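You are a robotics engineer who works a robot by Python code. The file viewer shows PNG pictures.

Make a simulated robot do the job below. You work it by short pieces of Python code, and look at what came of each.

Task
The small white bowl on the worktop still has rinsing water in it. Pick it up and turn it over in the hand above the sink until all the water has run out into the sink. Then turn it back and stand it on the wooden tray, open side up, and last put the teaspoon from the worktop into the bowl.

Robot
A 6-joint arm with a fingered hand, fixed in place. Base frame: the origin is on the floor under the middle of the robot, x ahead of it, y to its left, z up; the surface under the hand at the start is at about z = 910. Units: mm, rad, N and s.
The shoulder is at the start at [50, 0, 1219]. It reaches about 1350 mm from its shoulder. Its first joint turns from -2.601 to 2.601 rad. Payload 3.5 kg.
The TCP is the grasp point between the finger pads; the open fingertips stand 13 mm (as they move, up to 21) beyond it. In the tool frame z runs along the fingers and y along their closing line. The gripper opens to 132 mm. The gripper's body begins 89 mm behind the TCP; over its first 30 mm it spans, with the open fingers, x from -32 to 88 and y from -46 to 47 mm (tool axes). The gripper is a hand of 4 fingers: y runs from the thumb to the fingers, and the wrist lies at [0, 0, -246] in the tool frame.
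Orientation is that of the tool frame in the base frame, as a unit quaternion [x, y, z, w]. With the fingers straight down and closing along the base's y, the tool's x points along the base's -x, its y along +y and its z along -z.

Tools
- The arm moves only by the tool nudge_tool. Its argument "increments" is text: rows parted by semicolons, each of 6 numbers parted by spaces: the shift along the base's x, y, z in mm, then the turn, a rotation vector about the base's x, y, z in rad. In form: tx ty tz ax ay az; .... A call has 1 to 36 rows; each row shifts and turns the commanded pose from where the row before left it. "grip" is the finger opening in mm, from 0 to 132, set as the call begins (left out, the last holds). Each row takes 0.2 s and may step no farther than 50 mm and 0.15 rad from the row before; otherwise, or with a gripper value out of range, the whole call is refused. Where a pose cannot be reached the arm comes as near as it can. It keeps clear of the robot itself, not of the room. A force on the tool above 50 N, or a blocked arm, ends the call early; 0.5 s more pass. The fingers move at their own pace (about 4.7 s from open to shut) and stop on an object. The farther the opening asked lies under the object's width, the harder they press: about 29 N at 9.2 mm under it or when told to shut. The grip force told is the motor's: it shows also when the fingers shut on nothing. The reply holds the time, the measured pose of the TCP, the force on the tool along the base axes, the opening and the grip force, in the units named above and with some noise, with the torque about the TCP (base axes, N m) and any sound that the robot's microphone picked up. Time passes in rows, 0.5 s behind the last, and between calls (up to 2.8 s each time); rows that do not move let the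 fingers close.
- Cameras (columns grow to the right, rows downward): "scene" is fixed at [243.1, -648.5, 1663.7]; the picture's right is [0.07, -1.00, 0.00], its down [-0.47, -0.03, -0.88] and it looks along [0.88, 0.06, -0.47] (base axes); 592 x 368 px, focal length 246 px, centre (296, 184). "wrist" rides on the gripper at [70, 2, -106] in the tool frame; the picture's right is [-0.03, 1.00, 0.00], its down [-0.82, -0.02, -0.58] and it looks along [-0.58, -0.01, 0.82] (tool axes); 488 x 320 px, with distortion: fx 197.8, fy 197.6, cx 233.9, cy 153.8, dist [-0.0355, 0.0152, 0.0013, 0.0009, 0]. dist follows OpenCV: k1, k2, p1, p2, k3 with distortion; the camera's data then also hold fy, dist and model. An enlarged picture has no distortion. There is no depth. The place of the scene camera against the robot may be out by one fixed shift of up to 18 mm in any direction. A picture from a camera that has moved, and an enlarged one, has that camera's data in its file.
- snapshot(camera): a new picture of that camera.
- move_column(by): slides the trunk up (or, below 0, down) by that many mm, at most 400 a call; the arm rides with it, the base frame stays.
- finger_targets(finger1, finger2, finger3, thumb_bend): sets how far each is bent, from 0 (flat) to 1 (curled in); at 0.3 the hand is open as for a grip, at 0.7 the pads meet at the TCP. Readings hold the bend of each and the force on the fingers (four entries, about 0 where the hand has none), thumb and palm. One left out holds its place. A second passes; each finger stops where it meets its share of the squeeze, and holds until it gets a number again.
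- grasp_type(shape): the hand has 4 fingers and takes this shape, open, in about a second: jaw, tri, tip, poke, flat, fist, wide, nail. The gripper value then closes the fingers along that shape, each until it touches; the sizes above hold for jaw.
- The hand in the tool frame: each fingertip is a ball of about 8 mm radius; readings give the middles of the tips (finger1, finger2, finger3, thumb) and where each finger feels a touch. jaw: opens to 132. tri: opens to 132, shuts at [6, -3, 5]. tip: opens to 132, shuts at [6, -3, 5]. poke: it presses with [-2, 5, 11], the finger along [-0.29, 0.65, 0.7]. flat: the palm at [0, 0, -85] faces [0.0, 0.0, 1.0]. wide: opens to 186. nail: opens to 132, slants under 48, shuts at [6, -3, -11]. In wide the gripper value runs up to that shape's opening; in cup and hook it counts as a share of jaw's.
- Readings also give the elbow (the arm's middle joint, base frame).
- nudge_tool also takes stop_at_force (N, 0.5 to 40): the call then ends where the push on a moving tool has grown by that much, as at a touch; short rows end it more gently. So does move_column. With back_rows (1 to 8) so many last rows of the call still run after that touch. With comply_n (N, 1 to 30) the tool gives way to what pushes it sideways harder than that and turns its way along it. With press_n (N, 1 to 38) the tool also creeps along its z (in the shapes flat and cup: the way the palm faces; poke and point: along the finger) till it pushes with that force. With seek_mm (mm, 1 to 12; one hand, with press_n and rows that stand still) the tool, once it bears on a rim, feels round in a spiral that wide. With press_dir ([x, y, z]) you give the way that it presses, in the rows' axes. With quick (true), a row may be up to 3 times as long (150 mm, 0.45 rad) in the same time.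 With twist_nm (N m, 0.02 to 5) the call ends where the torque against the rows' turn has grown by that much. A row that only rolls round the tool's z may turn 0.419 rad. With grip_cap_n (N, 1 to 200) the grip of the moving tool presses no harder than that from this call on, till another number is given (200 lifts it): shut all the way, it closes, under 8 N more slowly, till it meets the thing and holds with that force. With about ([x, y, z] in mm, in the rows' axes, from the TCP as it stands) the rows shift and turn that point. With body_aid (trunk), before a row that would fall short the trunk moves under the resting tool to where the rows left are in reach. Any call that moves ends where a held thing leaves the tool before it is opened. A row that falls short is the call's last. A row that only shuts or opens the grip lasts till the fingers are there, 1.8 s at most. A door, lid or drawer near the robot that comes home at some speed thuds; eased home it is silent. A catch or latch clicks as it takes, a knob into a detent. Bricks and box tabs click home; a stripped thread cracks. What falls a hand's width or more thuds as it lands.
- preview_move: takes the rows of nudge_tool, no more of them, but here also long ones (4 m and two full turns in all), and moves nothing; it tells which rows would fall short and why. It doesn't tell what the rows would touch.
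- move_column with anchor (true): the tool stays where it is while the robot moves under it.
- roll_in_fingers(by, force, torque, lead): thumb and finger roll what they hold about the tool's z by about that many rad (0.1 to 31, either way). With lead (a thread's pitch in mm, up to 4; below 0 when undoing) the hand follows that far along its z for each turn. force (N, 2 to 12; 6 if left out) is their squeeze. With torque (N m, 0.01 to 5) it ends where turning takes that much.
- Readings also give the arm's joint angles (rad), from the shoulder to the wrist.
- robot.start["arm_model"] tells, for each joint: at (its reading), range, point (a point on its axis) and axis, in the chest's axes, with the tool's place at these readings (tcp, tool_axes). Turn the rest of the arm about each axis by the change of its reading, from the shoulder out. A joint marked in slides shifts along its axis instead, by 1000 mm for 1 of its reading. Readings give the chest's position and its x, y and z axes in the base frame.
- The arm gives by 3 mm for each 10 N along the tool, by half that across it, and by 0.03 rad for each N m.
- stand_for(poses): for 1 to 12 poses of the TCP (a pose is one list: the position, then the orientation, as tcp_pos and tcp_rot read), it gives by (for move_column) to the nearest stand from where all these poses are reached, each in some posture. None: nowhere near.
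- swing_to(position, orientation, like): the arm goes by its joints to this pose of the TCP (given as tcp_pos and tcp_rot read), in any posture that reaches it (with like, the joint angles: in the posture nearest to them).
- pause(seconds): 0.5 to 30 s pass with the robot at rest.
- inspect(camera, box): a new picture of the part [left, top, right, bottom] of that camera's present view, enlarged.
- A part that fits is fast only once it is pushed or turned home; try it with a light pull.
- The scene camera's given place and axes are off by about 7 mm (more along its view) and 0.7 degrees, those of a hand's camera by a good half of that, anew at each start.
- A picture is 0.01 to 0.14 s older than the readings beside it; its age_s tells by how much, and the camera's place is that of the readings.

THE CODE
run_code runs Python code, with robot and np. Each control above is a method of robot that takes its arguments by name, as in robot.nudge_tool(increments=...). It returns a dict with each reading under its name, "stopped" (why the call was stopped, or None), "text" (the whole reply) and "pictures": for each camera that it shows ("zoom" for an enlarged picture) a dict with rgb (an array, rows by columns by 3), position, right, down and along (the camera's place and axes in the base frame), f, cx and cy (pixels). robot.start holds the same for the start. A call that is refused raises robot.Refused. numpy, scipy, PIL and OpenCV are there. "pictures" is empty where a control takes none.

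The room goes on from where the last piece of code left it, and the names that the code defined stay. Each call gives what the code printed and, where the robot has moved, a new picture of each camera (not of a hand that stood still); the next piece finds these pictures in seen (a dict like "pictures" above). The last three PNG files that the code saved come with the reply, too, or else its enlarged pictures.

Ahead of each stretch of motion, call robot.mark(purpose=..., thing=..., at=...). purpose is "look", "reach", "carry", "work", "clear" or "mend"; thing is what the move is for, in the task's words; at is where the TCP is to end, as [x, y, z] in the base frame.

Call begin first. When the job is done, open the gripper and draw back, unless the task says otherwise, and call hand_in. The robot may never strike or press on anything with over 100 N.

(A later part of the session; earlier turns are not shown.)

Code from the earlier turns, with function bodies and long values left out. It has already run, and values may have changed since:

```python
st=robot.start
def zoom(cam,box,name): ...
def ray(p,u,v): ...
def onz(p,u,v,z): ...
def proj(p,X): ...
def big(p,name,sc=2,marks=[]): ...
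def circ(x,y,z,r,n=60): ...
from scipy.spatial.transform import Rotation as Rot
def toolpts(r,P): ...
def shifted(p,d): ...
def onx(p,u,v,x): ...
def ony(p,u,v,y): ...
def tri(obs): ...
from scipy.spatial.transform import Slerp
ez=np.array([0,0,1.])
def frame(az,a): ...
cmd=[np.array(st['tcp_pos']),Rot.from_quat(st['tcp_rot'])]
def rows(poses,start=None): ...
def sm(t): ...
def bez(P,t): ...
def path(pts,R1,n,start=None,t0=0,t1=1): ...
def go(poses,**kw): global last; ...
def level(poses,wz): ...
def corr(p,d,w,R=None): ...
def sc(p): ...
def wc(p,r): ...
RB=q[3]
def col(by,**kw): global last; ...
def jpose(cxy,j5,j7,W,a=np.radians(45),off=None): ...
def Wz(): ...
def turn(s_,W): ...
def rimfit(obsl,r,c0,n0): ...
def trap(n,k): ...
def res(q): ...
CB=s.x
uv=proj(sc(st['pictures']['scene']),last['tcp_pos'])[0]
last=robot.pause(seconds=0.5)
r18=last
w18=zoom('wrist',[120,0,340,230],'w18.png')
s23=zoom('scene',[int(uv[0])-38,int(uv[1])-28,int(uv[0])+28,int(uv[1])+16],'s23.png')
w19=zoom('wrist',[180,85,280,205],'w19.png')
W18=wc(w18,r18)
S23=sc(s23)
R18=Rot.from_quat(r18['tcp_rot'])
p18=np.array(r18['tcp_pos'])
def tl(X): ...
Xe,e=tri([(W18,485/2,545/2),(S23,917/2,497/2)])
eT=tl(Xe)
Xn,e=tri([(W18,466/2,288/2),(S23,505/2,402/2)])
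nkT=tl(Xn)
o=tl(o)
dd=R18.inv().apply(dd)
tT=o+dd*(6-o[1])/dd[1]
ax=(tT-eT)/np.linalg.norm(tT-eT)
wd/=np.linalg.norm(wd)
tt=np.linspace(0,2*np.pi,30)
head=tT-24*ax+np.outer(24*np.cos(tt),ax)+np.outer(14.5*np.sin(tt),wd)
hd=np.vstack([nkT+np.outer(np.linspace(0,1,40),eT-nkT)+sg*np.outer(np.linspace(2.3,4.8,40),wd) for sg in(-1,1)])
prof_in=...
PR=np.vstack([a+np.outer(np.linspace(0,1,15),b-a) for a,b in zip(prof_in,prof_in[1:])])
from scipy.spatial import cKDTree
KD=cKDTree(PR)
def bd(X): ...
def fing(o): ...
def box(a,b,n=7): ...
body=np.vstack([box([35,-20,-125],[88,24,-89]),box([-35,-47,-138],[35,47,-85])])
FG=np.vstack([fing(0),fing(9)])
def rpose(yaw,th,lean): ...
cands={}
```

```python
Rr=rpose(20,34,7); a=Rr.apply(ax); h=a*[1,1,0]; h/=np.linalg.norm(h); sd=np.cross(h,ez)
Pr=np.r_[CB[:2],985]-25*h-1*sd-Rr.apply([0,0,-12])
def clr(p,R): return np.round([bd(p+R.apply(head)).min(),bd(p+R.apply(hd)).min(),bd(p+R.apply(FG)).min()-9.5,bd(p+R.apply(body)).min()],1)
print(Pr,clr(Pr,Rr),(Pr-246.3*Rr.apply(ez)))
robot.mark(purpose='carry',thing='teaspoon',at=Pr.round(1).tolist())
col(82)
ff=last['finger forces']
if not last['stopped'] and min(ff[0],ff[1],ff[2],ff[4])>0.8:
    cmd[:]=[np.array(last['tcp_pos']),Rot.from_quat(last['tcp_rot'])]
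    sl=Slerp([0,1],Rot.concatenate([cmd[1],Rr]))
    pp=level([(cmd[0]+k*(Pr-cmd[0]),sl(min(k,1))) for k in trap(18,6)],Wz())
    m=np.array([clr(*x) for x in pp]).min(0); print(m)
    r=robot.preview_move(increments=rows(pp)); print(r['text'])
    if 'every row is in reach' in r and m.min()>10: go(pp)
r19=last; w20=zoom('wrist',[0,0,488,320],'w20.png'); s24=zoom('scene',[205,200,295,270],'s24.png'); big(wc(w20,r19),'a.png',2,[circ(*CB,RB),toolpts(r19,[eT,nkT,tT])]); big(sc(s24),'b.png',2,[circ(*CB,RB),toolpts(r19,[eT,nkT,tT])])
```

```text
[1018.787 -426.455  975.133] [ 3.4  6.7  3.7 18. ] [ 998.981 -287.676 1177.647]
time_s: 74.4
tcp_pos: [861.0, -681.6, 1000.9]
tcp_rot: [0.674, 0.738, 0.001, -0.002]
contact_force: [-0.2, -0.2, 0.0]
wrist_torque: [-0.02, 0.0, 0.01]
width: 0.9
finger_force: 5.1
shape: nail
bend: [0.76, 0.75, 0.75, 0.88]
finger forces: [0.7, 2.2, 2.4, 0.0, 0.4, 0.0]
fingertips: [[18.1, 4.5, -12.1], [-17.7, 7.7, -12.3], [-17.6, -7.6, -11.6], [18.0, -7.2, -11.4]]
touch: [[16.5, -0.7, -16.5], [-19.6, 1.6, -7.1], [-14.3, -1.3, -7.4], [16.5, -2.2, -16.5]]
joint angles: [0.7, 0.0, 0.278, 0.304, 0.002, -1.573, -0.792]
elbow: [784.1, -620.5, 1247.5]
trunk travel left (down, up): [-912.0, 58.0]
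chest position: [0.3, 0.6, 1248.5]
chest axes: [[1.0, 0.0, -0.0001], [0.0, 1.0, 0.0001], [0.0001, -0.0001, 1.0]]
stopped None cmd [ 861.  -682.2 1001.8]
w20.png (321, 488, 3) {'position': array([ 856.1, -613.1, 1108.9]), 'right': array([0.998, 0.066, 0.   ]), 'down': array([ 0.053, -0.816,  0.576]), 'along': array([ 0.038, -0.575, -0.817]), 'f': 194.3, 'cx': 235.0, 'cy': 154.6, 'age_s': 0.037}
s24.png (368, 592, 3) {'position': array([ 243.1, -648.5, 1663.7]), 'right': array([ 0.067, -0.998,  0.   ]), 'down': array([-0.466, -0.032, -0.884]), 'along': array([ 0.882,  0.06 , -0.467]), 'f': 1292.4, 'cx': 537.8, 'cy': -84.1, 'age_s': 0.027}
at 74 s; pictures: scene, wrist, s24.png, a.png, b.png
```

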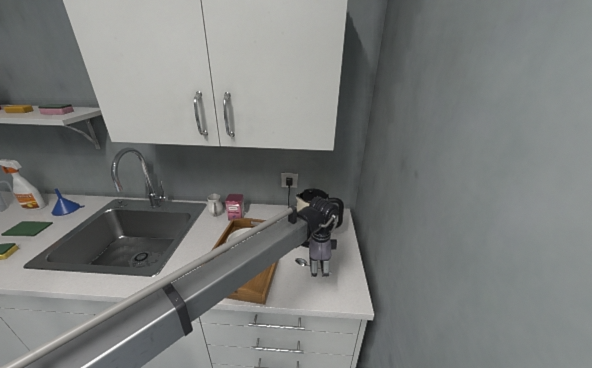

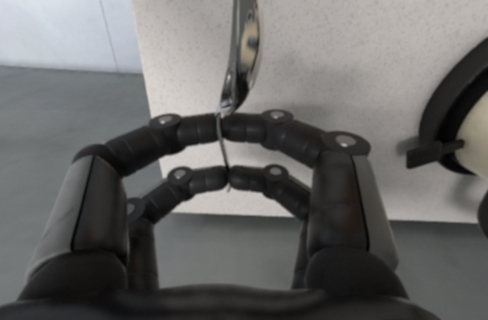

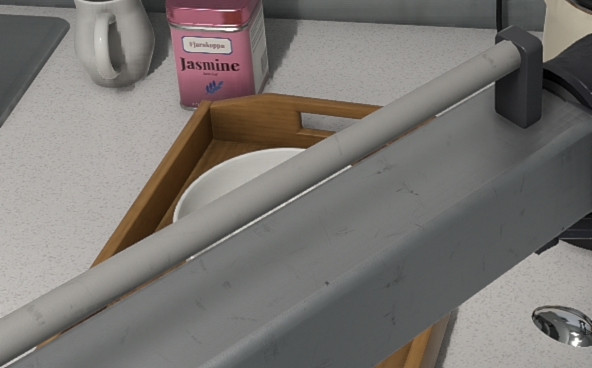

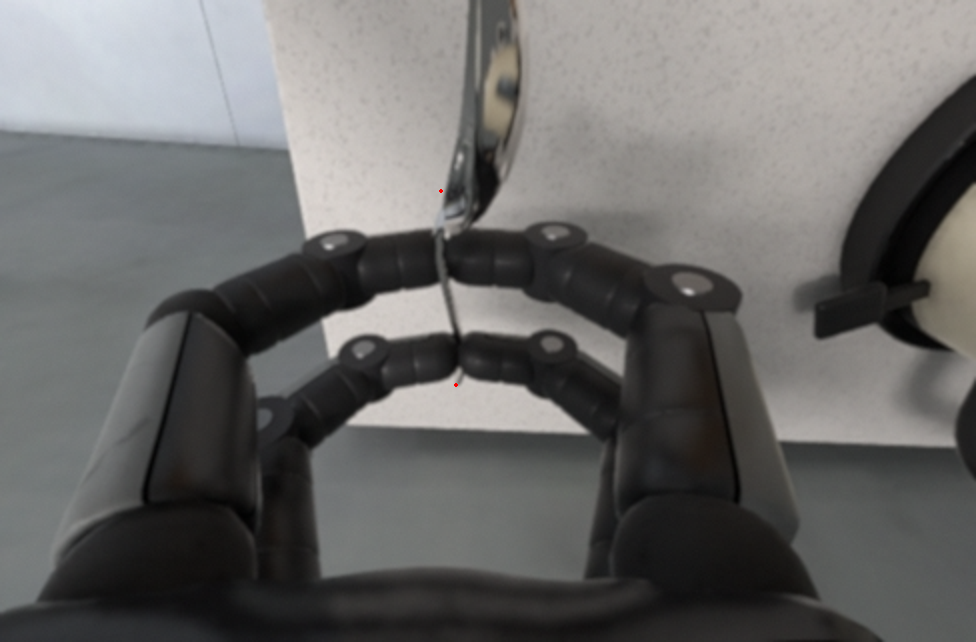

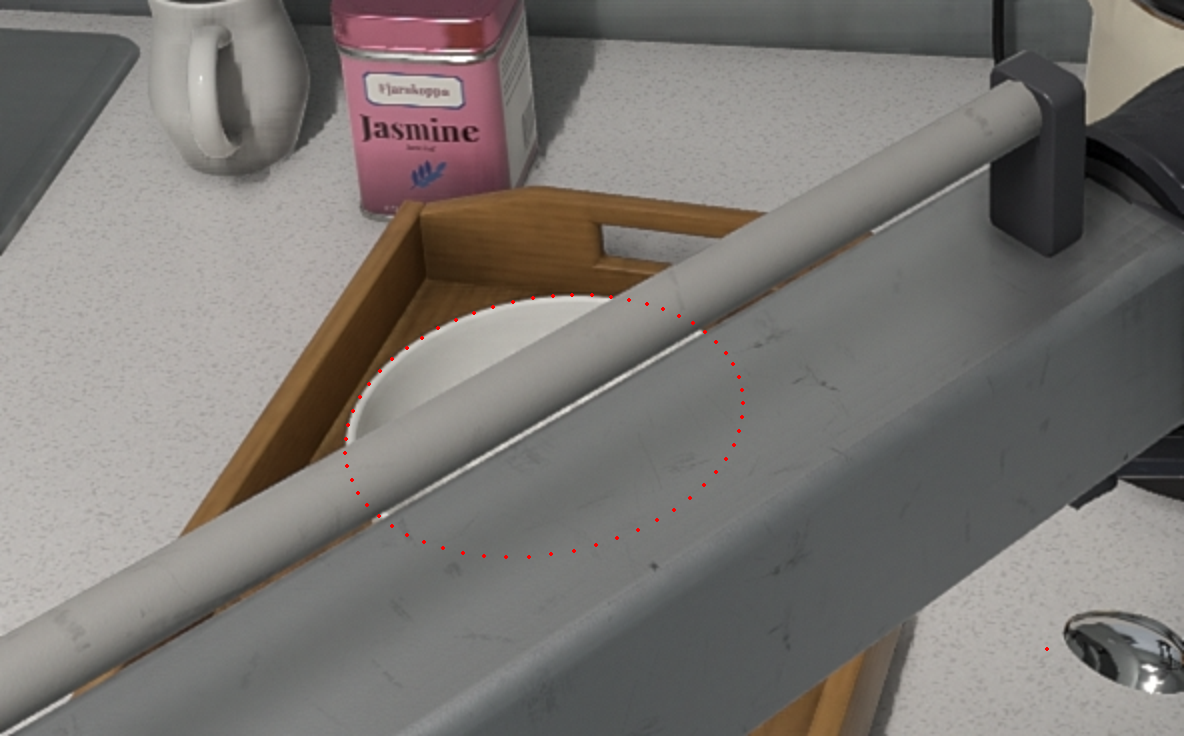

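```python
uv=proj(sc(st['pictures']['scene']),last['tcp_pos'])[0]
w21=zoom('wrist',[120,0,340,230],'w21.png')
s25=zoom('scene',[int(uv[0])-38,int(uv[1])-28,int(uv[0])+28,int(uv[1])+16],'s25.png'); w22=zoom('wrist',[180,85,280,205],'w22.png'); big(w21,'a.png',2); big(s25,'b.png',2); big(w22,'c.png',2)
```

```text
w21.png (321, 488, 3) {'position': array([ 856.1, -613.1, 1108.9]), 'right': array([0.998, 0.066, 0.   ]), 'down': array([ 0.053, -0.816,  0.576]), 'along': array([ 0.038, -0.575, -0.817]), 'f': 270.1, 'cx': 249.8, 'cy': 215.5, 'age_s': 0.037}
s25.png (368, 592, 3) {'position': array([ 243.1, -648.5, 1663.7]), 'right': array([ 0.067, -0.998,  0.   ]), 'down': array([-0.466, -0.032, -0.884]), 'along': array([ 0.882,  0.06 , -0.467]), 'f': 2056.1, 'cx': 162.2, 'cy': -485.1, 'age_s': 0.027}
w22.png (321, 488, 3) {'position': array([ 856.1, -613.1, 1108.9]), 'right': array([0.998, 0.066, 0.   ]), 'down': array([ 0.053, -0.816,  0.576]), 'along': array([ 0.038, -0.575, -0.817]), 'f': 525.2, 'cx': 254.6, 'cy': 184.3, 'age_s': 0.037}
at 74 s; pictures: a.png, b.png, c.png
```

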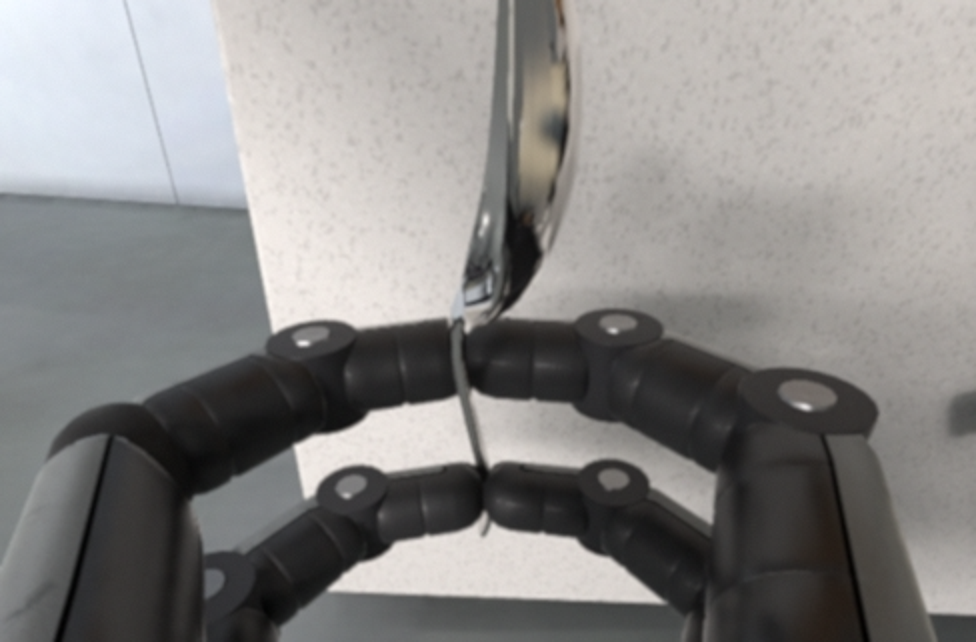

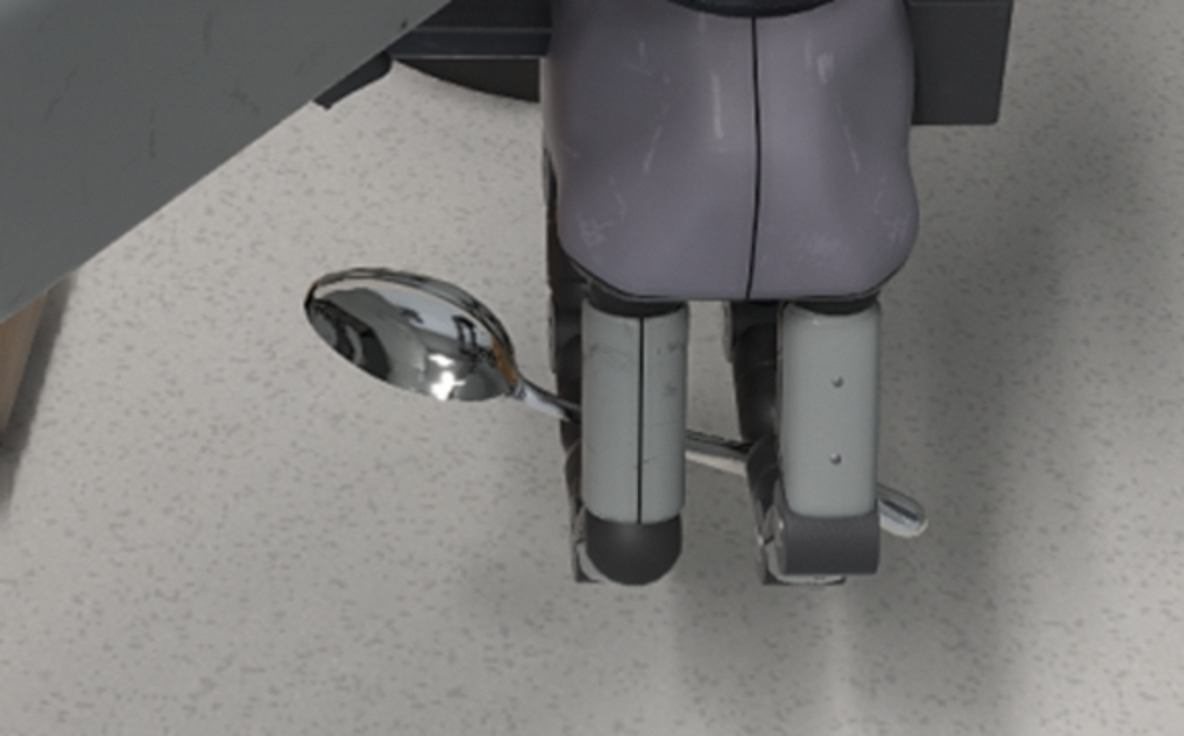

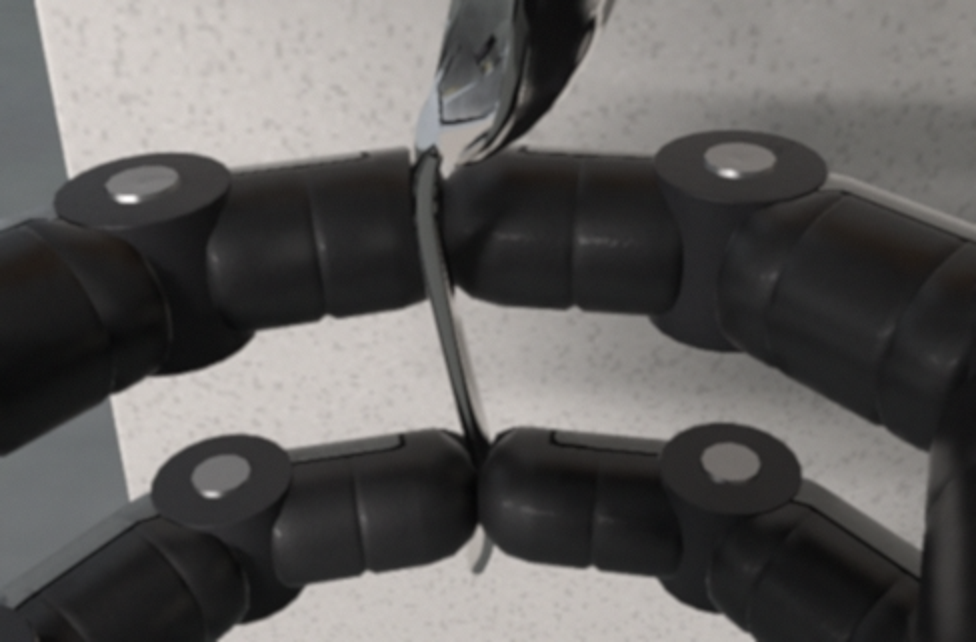

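```python
def spoonfit(Wp,Sp,r,we,se,wn,sn,stp):
    global eT,nkT,tT,ax,wd,head,hd
    R=Rot.from_quat(r['tcp_rot']); p=np.array(r['tcp_pos']); tl=lambda X:R.inv().apply(X-p)
    X,e=tri([(Wp,*we),(Sp,*se)]); eT=tl(X); X,e2=tri([(Wp,*wn),(Sp,*sn)]); nkT=tl(X)
    o,dd=ray(Sp,*stp); o=tl(o); dd=R.inv().apply(dd); tT=o+dd*(6-o[1])/dd[1]
    ax=(tT-eT)/np.linalg.norm(tT-eT); print(eT,e,nkT,e2,tT,np.linalg.norm(tT-eT),'pitch',np.degrees(np.arcsin(-ax[2])))
    wd=np.cross(ax,[0,1,0]); wd/=np.linalg.norm(wd)
    head=tT-24*ax+np.outer(24*np.cos(tt),ax)+np.outer(14.5*np.sin(tt),wd)
    hd=np.vstack([nkT+np.outer(np.linspace(0,1,40),eT-nkT)+sg*np.outer(np.linspace(2.3,4.8,40),wd) for sg in(-1,1)])
spoonfit(wc(w21,r19),sc(s25),r19,(484/2,535/2),(926/2,525/2),(460/2,315/2),(517/2,388/2),(305/2,298/2))
Rr=rpose(20,40,4); a=Rr.apply(ax); h=a*[1,1,0]; h/=np.linalg.norm(h); sd=np.cross(h,ez); best=None
for rr in range(18,36,2):
  for lat in range(-4,5):
    for z in range(975,1000):
        p=np.r_[CB[:2],z]-rr*h+lat*sd-Rr.apply([0,0,-12]); c=clr(p,Rr)
        if c[0]>1 and c[1]>1.5 and c[2]>5 and c[3]>8:
            if best is None or c[0]+.5*c[1]<best[0]: best=(c[0]+.5*c[1],rr,lat,z,c,p)
            break
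print(best); Pr=best[-1]
cmd[:]=[np.array(last['tcp_pos']),Rot.from_quat(last['tcp_rot'])]
sl=Slerp([0,1],Rot.concatenate([cmd[1],Rr]))
pp=level([(cmd[0]+k*(Pr-cmd[0]),sl(min(k,1))) for k in trap(18,7)],Wz())
m=np.array([clr(*x) for x in pp]).min(0); print(m)
r=robot.preview_move(increments=rows(pp)); print(r['text'])
if 'every row is in reach' in r and m.min()>10:
    robot.mark(purpose='carry',thing='teaspoon',at=Pr.round(1).tolist())
    go(pp)
r20=last; w23=zoom('wrist',[0,0,488,320],'w23.png'); s26=zoom('scene',[205,200,295,270],'s26.png'); big(wc(w23,r20),'a.png',2,[circ(*CB,RB),toolpts(r20,[eT,nkT,tT])]); big(sc(s26),'b.png',2,[circ(*CB,RB),toolpts(r20,[eT,nkT,tT])])
```

```text
[-49.669  -3.225   6.736] [2.4, 2.4] [ 34.535  -2.012 -29.539] [1.7, 1.7] [ 78.148   6.    -45.06 ] 138.22057647063934 pitch 22.00779673850918
(np.float64(7.7), 18, -4, 988, array([ 1.2, 13. ,  5.5, 17.2]), array([1014.69 , -421.325,  978.833]))
[32.2 50.7 34.9 78.8]
every row is in reach
fingertips at the last pose, as now bent (base frame): [[1013.0, -400.0, 1056.0], [1026.0, -425.0, 1079.0], [1012.0, -429.0, 1080.0], [1002.0, -404.0, 1057.0]]
time_s: 78.3
tcp_pos: [1014.8, -421.8, 1059.3]
tcp_rot: [0.539, 0.769, -0.224, 0.261]
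contact_force: [0.5, -0.2, -0.5]
wrist_torque: [-0.03, -0.01, -0.02]
width: 0.9
finger_force: 5.2
shape: nail
bend: [0.76, 0.75, 0.75, 0.88]
finger forces: [1.3, 2.4, 2.7, 0.0, 0.8, 0.0]
fingertips: [[18.1, 4.5, -12.1], [-17.7, 7.7, -12.3], [-17.6, -7.6, -11.6], [18.0, -7.2, -11.4]]
touch: [[17.1, -0.6, -11.1], [-20.4, 1.6, -6.6], [-14.7, -1.1, -8.0], [17.1, -0.9, -8.7]]
joint angles: [0.281, 0.0, 0.23, 0.255, -0.63, -1.239, -0.518]
elbow: [880.0, -238.8, 1246.5]
joints allow a turn about the tool's z of: [3.491, -2.443]
trunk travel left (down, up): [-912.0, 58.0]
chest position: [0.2, 0.6, 1248.5]
chest axes: [[1.0, 0.0, 0.0], [0.0, 1.0, 0.0001], [0.0, -0.0001, 1.0]]
stopped None cmd [1014.69  -421.325 1059.048] [ 0.541  0.768 -0.225  0.26 ]
w23.png (321, 488, 3) {'position': array([ 980.4, -305.4, 1096.9]), 'right': array([ 0.953,  0.3  , -0.047]), 'down': array([ 0.119, -0.227,  0.967]), 'along': array([ 0.279, -0.927, -0.252]), 'f': 194.3, 'cx': 235.0, 'cy': 154.6, 'age_s': 0.038}
s26.png (368, 592, 3) {'position': array([ 243.1, -648.5, 1663.7]), 'right': array([ 0.067, -0.998,  0.   ]), 'down': array([-0.466, -0.032, -0.884]), 'along': array([ 0.882,  0.06 , -0.467]), 'f': 1292.4, 'cx': 537.8, 'cy': -84.1, 'age_s': 0.027}
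at 78 s; pictures: scene, wrist, s26.png, a.png, b.png
```

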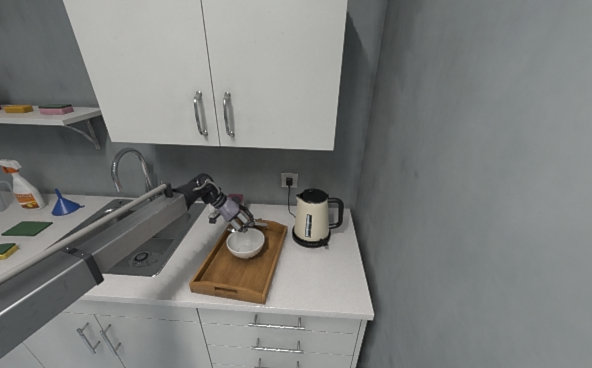

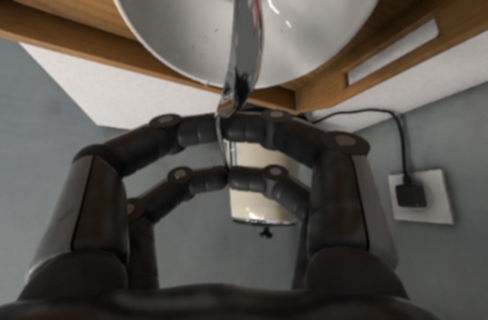

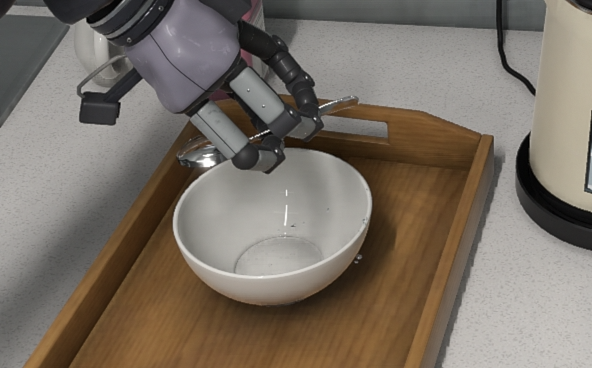

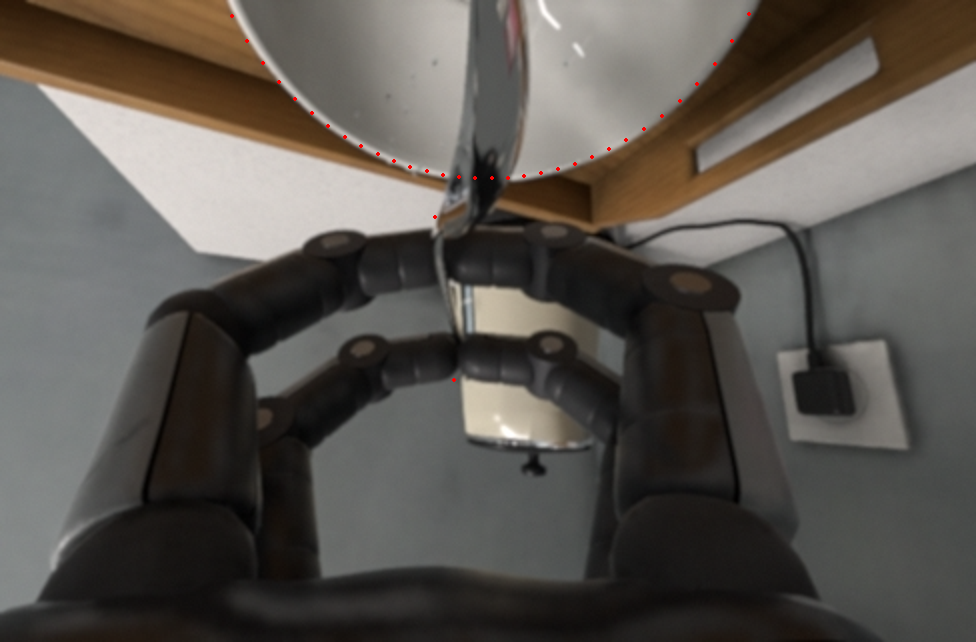

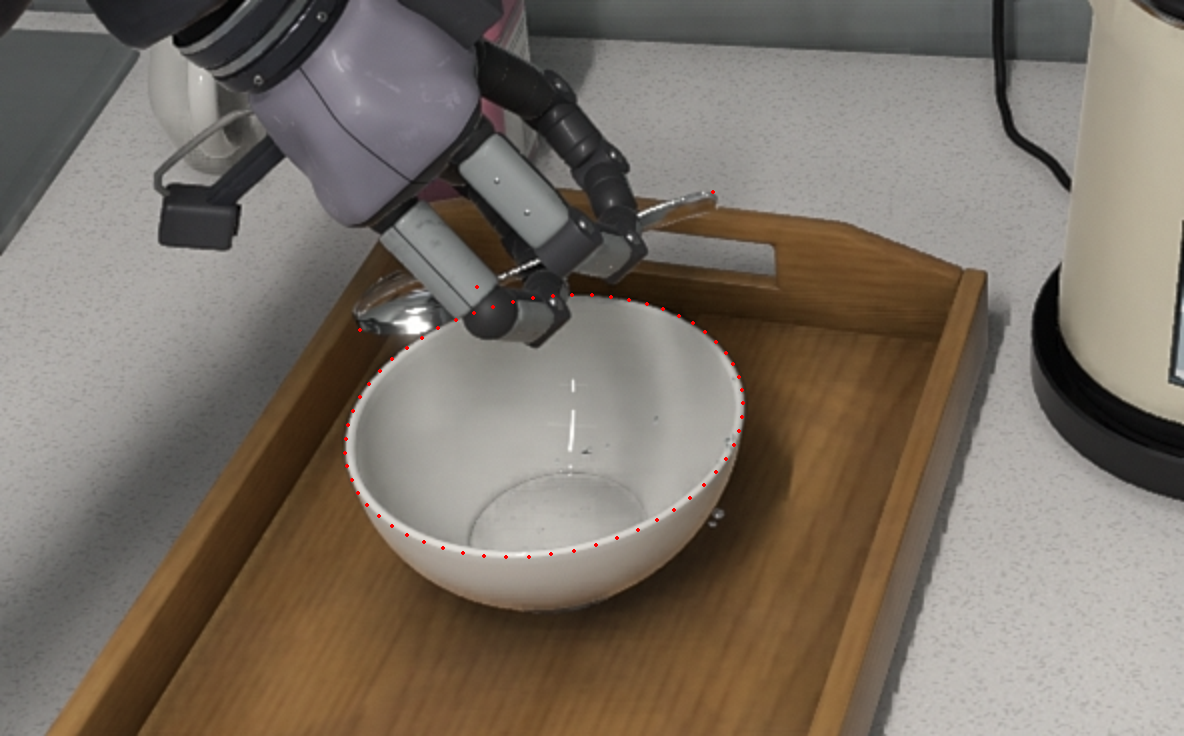

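```python
col(-82,stop_at_force=2.5)
r21=last; w24=zoom('wrist',[0,0,488,320],'w24.png'); s27=zoom('scene',[205,200,295,270],'s27.png'); print(clr(np.array(last['tcp_pos']),Rot.from_quat(last['tcp_rot'])))
```

```text
time_s: 83.9
tcp_pos: [1015.8, -422.1, 979.2]
tcp_rot: [0.538, 0.769, -0.224, 0.262]
contact_force: [-0.1, 1.1, -0.5]
wrist_torque: [0.02, -0.01, 0.0]
width: 0.9
finger_force: 5.2
shape: nail
bend: [0.76, 0.75, 0.75, 0.88]
finger forces: [0.1, 2.3, 2.5, 0.0, 0.0, 0.0]
fingertips: [[18.1, 4.5, -12.1], [-17.9, 7.5, -12.5], [-17.6, -7.6, -11.6], [18.3, -7.6, -11.9]]
touch: [-, [-15.2, 1.5, -5.9], [-13.5, -1.8, -6.5], -]
joint angles: [0.281, 0.0, 0.23, 0.253, -0.632, -1.239, -0.518]
elbow: [882.5, -238.2, 1165.5]
trunk travel left (down, up): [-833.0, 137.0]
chest position: [0.7, -0.6, 1166.1]
chest axes: [[1.0, 0.0, 0.0], [0.0, 1.0, 0.0], [0.0, 0.0, 1.0]]
stopped: the held thing left the tool; the commanded pose is now the measured one
stopped the held thing left the tool; the commanded pose is now the measured one cmd [1014.69  -421.325  978.948]
w24.png (321, 488, 3) {'position': array([ 980.2, -306.1, 1016.3]), 'right': array([ 0.953,  0.299, -0.048]), 'down': array([ 0.119, -0.224,  0.967]), 'along': array([ 0.278, -0.928, -0.249]), 'f': 194.3, 'cx': 235.0, 'cy': 154.6, 'age_s': 0.042}
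s27.png (368, 592, 3) {'position': array([ 243.1, -648.5, 1663.7]), 'right': array([ 0.067, -0.998,  0.   ]), 'down': array([-0.466, -0.032, -0.884]), 'along': array([ 0.882,  0.06 , -0.467]), 'f': 1292.4, 'cx': 537.8, 'cy': -84.1, 'age_s': 0.044}
[ 2.2 13.2  6.2 16.7]
at 84 s; pictures: scene, wrist, w24.png, s27.png
```

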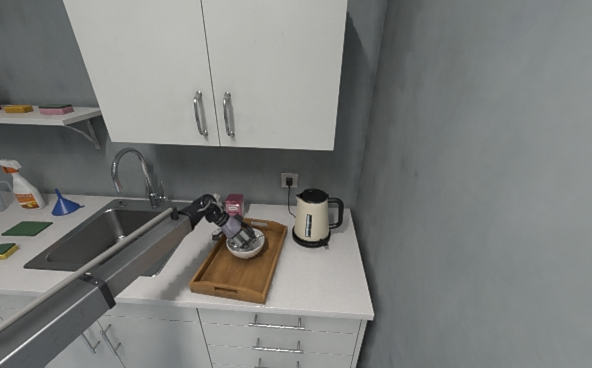

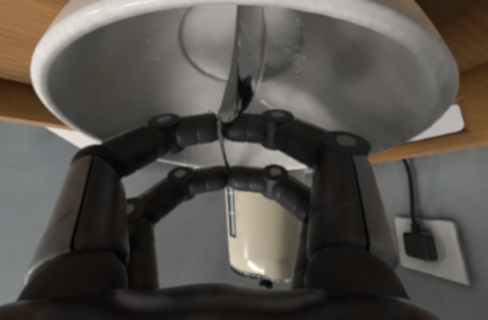

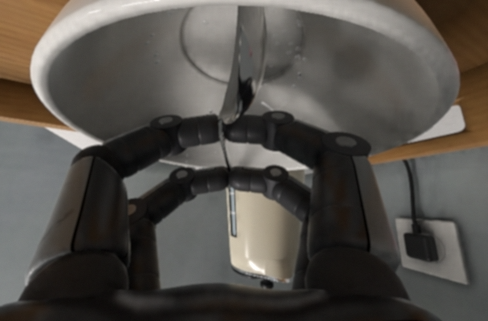

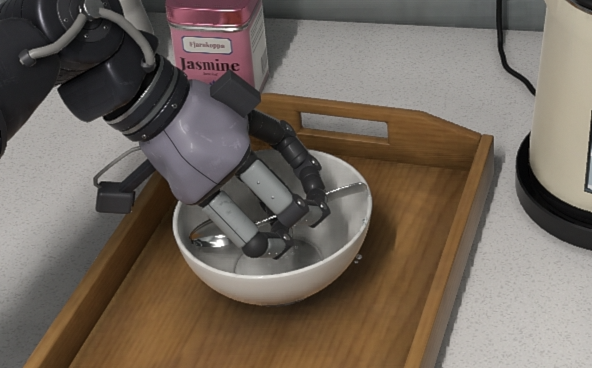

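```python
cmd[:]=[np.array(last['tcp_pos']),Rot.from_quat(last['tcp_rot'])]
robot.mark(purpose='clear',thing='teaspoon',at=(cmd[0]+120*ez).round(1).tolist())
go([tuple(cmd)]*4,grip=20,grip_cap_n=200)
s28=zoom('scene',[215,210,285,265],'s28.png')
```

```text
time_s: 85.5
tcp_pos: [1015.7, -422.1, 979.2]
tcp_rot: [0.538, 0.769, -0.224, 0.262]
contact_force: [0.2, 0.6, 0.2]
mean force: [-0.11, 0.16, -0.03]
wrist_torque: [-0.01, 0.0, 0.0]
width: 19.3
finger_force: 0.0
shape: nail
bend: [0.7, 0.7, 0.7, 0.54]
finger forces: [0.0, 0.0, 0.0, 0.0, 0.1, 0.1]
fingertips: [[18.0, 18.3, -11.3], [-18.0, 17.9, -10.6], [-17.5, -18.2, -10.8], [18.2, -18.0, -10.8]]
joint angles: [0.281, 0.0, 0.23, 0.253, -0.632, -1.239, -0.518]
elbow: [880.3, -237.7, 1165.1]
joints allow a turn about the tool's z of: [3.491, -2.443]
trunk travel left (down, up): [-833.0, 137.0]
chest position: [0.7, -0.6, 1166.1]
chest axes: [[1.0, 0.0, 0.0], [0.0, 1.0, 0.0], [0.0, 0.0, 1.0]]
stopped None cmd [1015.8 -422.1  979.2] [ 0.538  0.769 -0.224  0.262]
s28.png (368, 592, 3) {'position': array([ 243.1, -648.5, 1663.7]), 'right': array([ 0.067, -0.998,  0.   ]), 'down': array([-0.466, -0.032, -0.884]), 'along': array([ 0.882,  0.06 , -0.467]), 'f': 1644.8, 'cx': 603.8, 'cy': -174.0, 'age_s': 0.042}
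at 86 s; pictures: scene, wrist, s28.png
```

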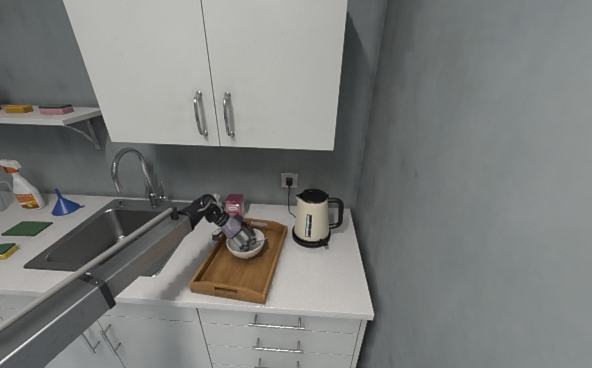

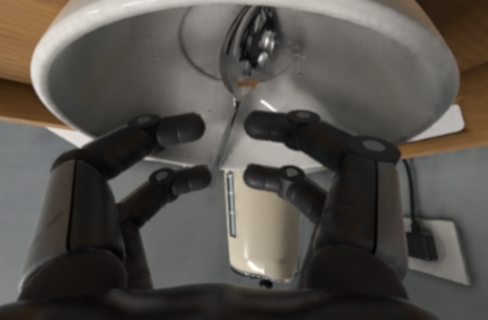

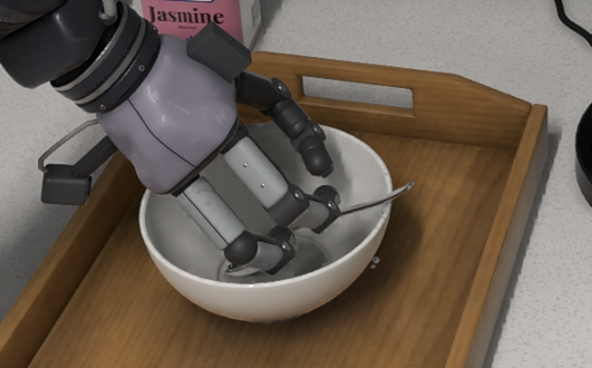

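```python
robot.mark(purpose='clear',thing='teaspoon',at=[860,-300,1089])
col(110)
cmd[:]=[np.array(last['tcp_pos']),Rot.from_quat(last['tcp_rot'])]
pp=level(path([[860,-300,0]],cmd[1],16),Wz())
r=robot.preview_move(increments=rows(pp))
if 'every row is in reach' in r and not last['stopped']: go(pp,grip=132)
s29=zoom('scene',[215,210,285,265],'s29.png'); s30=zoom('scene',[20,140,360,330],'s30.png')
```

```text
time_s: 87.3
tcp_pos: [1015.7, -422.5, 1090.0]
tcp_rot: [0.54, 0.768, -0.225, 0.261]
contact_force: [-0.7, 0.4, -0.1]
wrist_torque: [0.02, 0.0, -0.01]
width: 19.3
finger_force: 0.1
shape: nail
bend: [0.7, 0.7, 0.7, 0.54]
finger forces: [0.0, 0.0, 0.0, 0.1, 0.0, 0.0]
fingertips: [[18.0, 18.3, -11.3], [-18.0, 17.9, -10.6], [-17.5, -18.2, -10.8], [18.2, -18.0, -10.8]]
joint angles: [0.281, 0.0, 0.23, 0.255, -0.63, -1.239, -0.52]
elbow: [880.6, -243.0, 1276.7]
trunk travel left (down, up): [-943.0, 27.0]
chest position: [-0.7, 0.1, 1278.0]
chest axes: [[1.0, 0.0, -0.0001], [0.0, 1.0, -0.0001], [0.0001, 0.0001, 1.0]]
stopped None cmd [1015.8 -422.1 1089.2]
time_s: 90.8
tcp_pos: [859.3, -299.6, 1089.5]
tcp_rot: [0.539, 0.768, -0.224, 0.261]
contact_force: [0.3, -0.2, -0.4]
wrist_torque: [0.03, 0.01, -0.03]
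width: 130.8
finger_force: 0.1
shape: nail
bend: [0.3, 0.3, 0.3, 0.3]
finger forces: [0.0, 0.0, 0.0, 0.0, 0.0, 0.1]
fingertips: [[17.6, 73.9, 4.8], [-18.1, 73.7, 4.6], [-19.1, -74.2, 5.1], [18.3, -74.0, 6.3]]
joint angles: [0.187, 0.0, 0.141, 0.164, -0.656, -1.295, -0.44]
elbow: [724.6, -125.5, 1281.0]
joints allow a turn about the tool's z of: [3.316, -2.443]
trunk travel left (down, up): [-943.0, 27.0]
chest position: [-0.7, 0.0, 1278.0]
chest axes: [[1.0, 0.0, -0.0001], [0.0, 1.0, 0.0], [0.0001, 0.0, 1.0]]
stopped None cmd [ 860. -300. 1090.] [ 0.54   0.768 -0.225  0.261]
s29.png (368, 592, 3) {'position': array([ 243.1, -648.5, 1663.7]), 'right': array([ 0.067, -0.998,  0.   ]), 'down': array([-0.466, -0.032, -0.884]), 'along': array([ 0.882,  0.06 , -0.467]), 'f': 1644.8, 'cx': 603.8, 'cy': -174.0, 'age_s': 0.05}
s30.png (368, 592, 3) {'position': array([ 243.1, -648.5, 1663.7]), 'right': array([ 0.067, -0.998,  0.   ]), 'down': array([-0.466, -0.032, -0.884]), 'along': array([ 0.882,  0.06 , -0.467]), 'f': 428.0, 'cx': 480.6, 'cy': 95.2, 'age_s': 0.05}
at 91 s; pictures: scene, wrist, s29.png, s30.png
```

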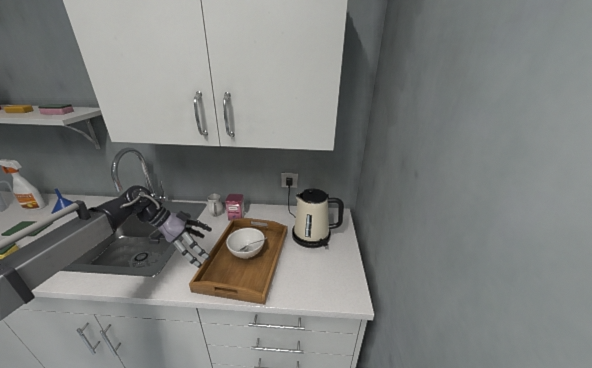

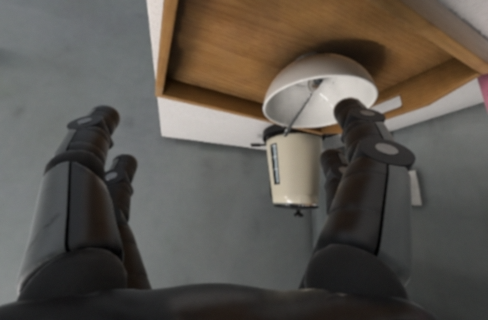

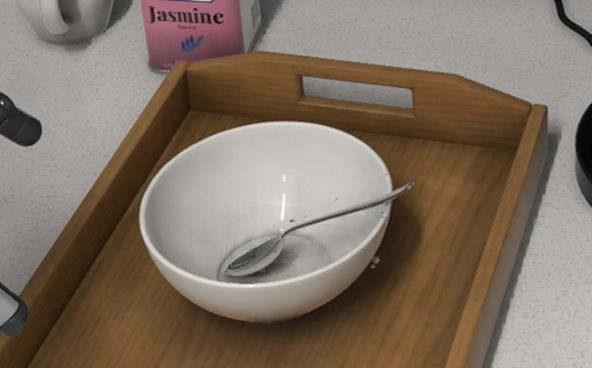

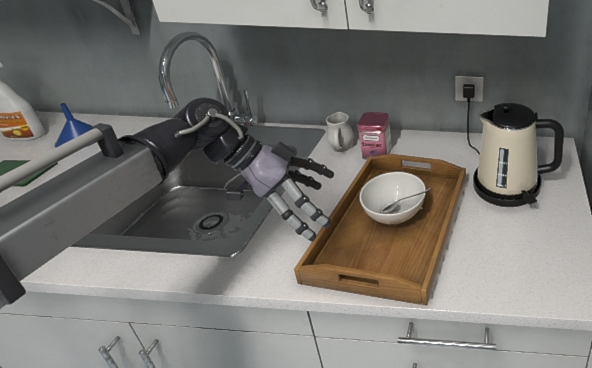

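Request:
hand_in()

```text
Handed in.
```

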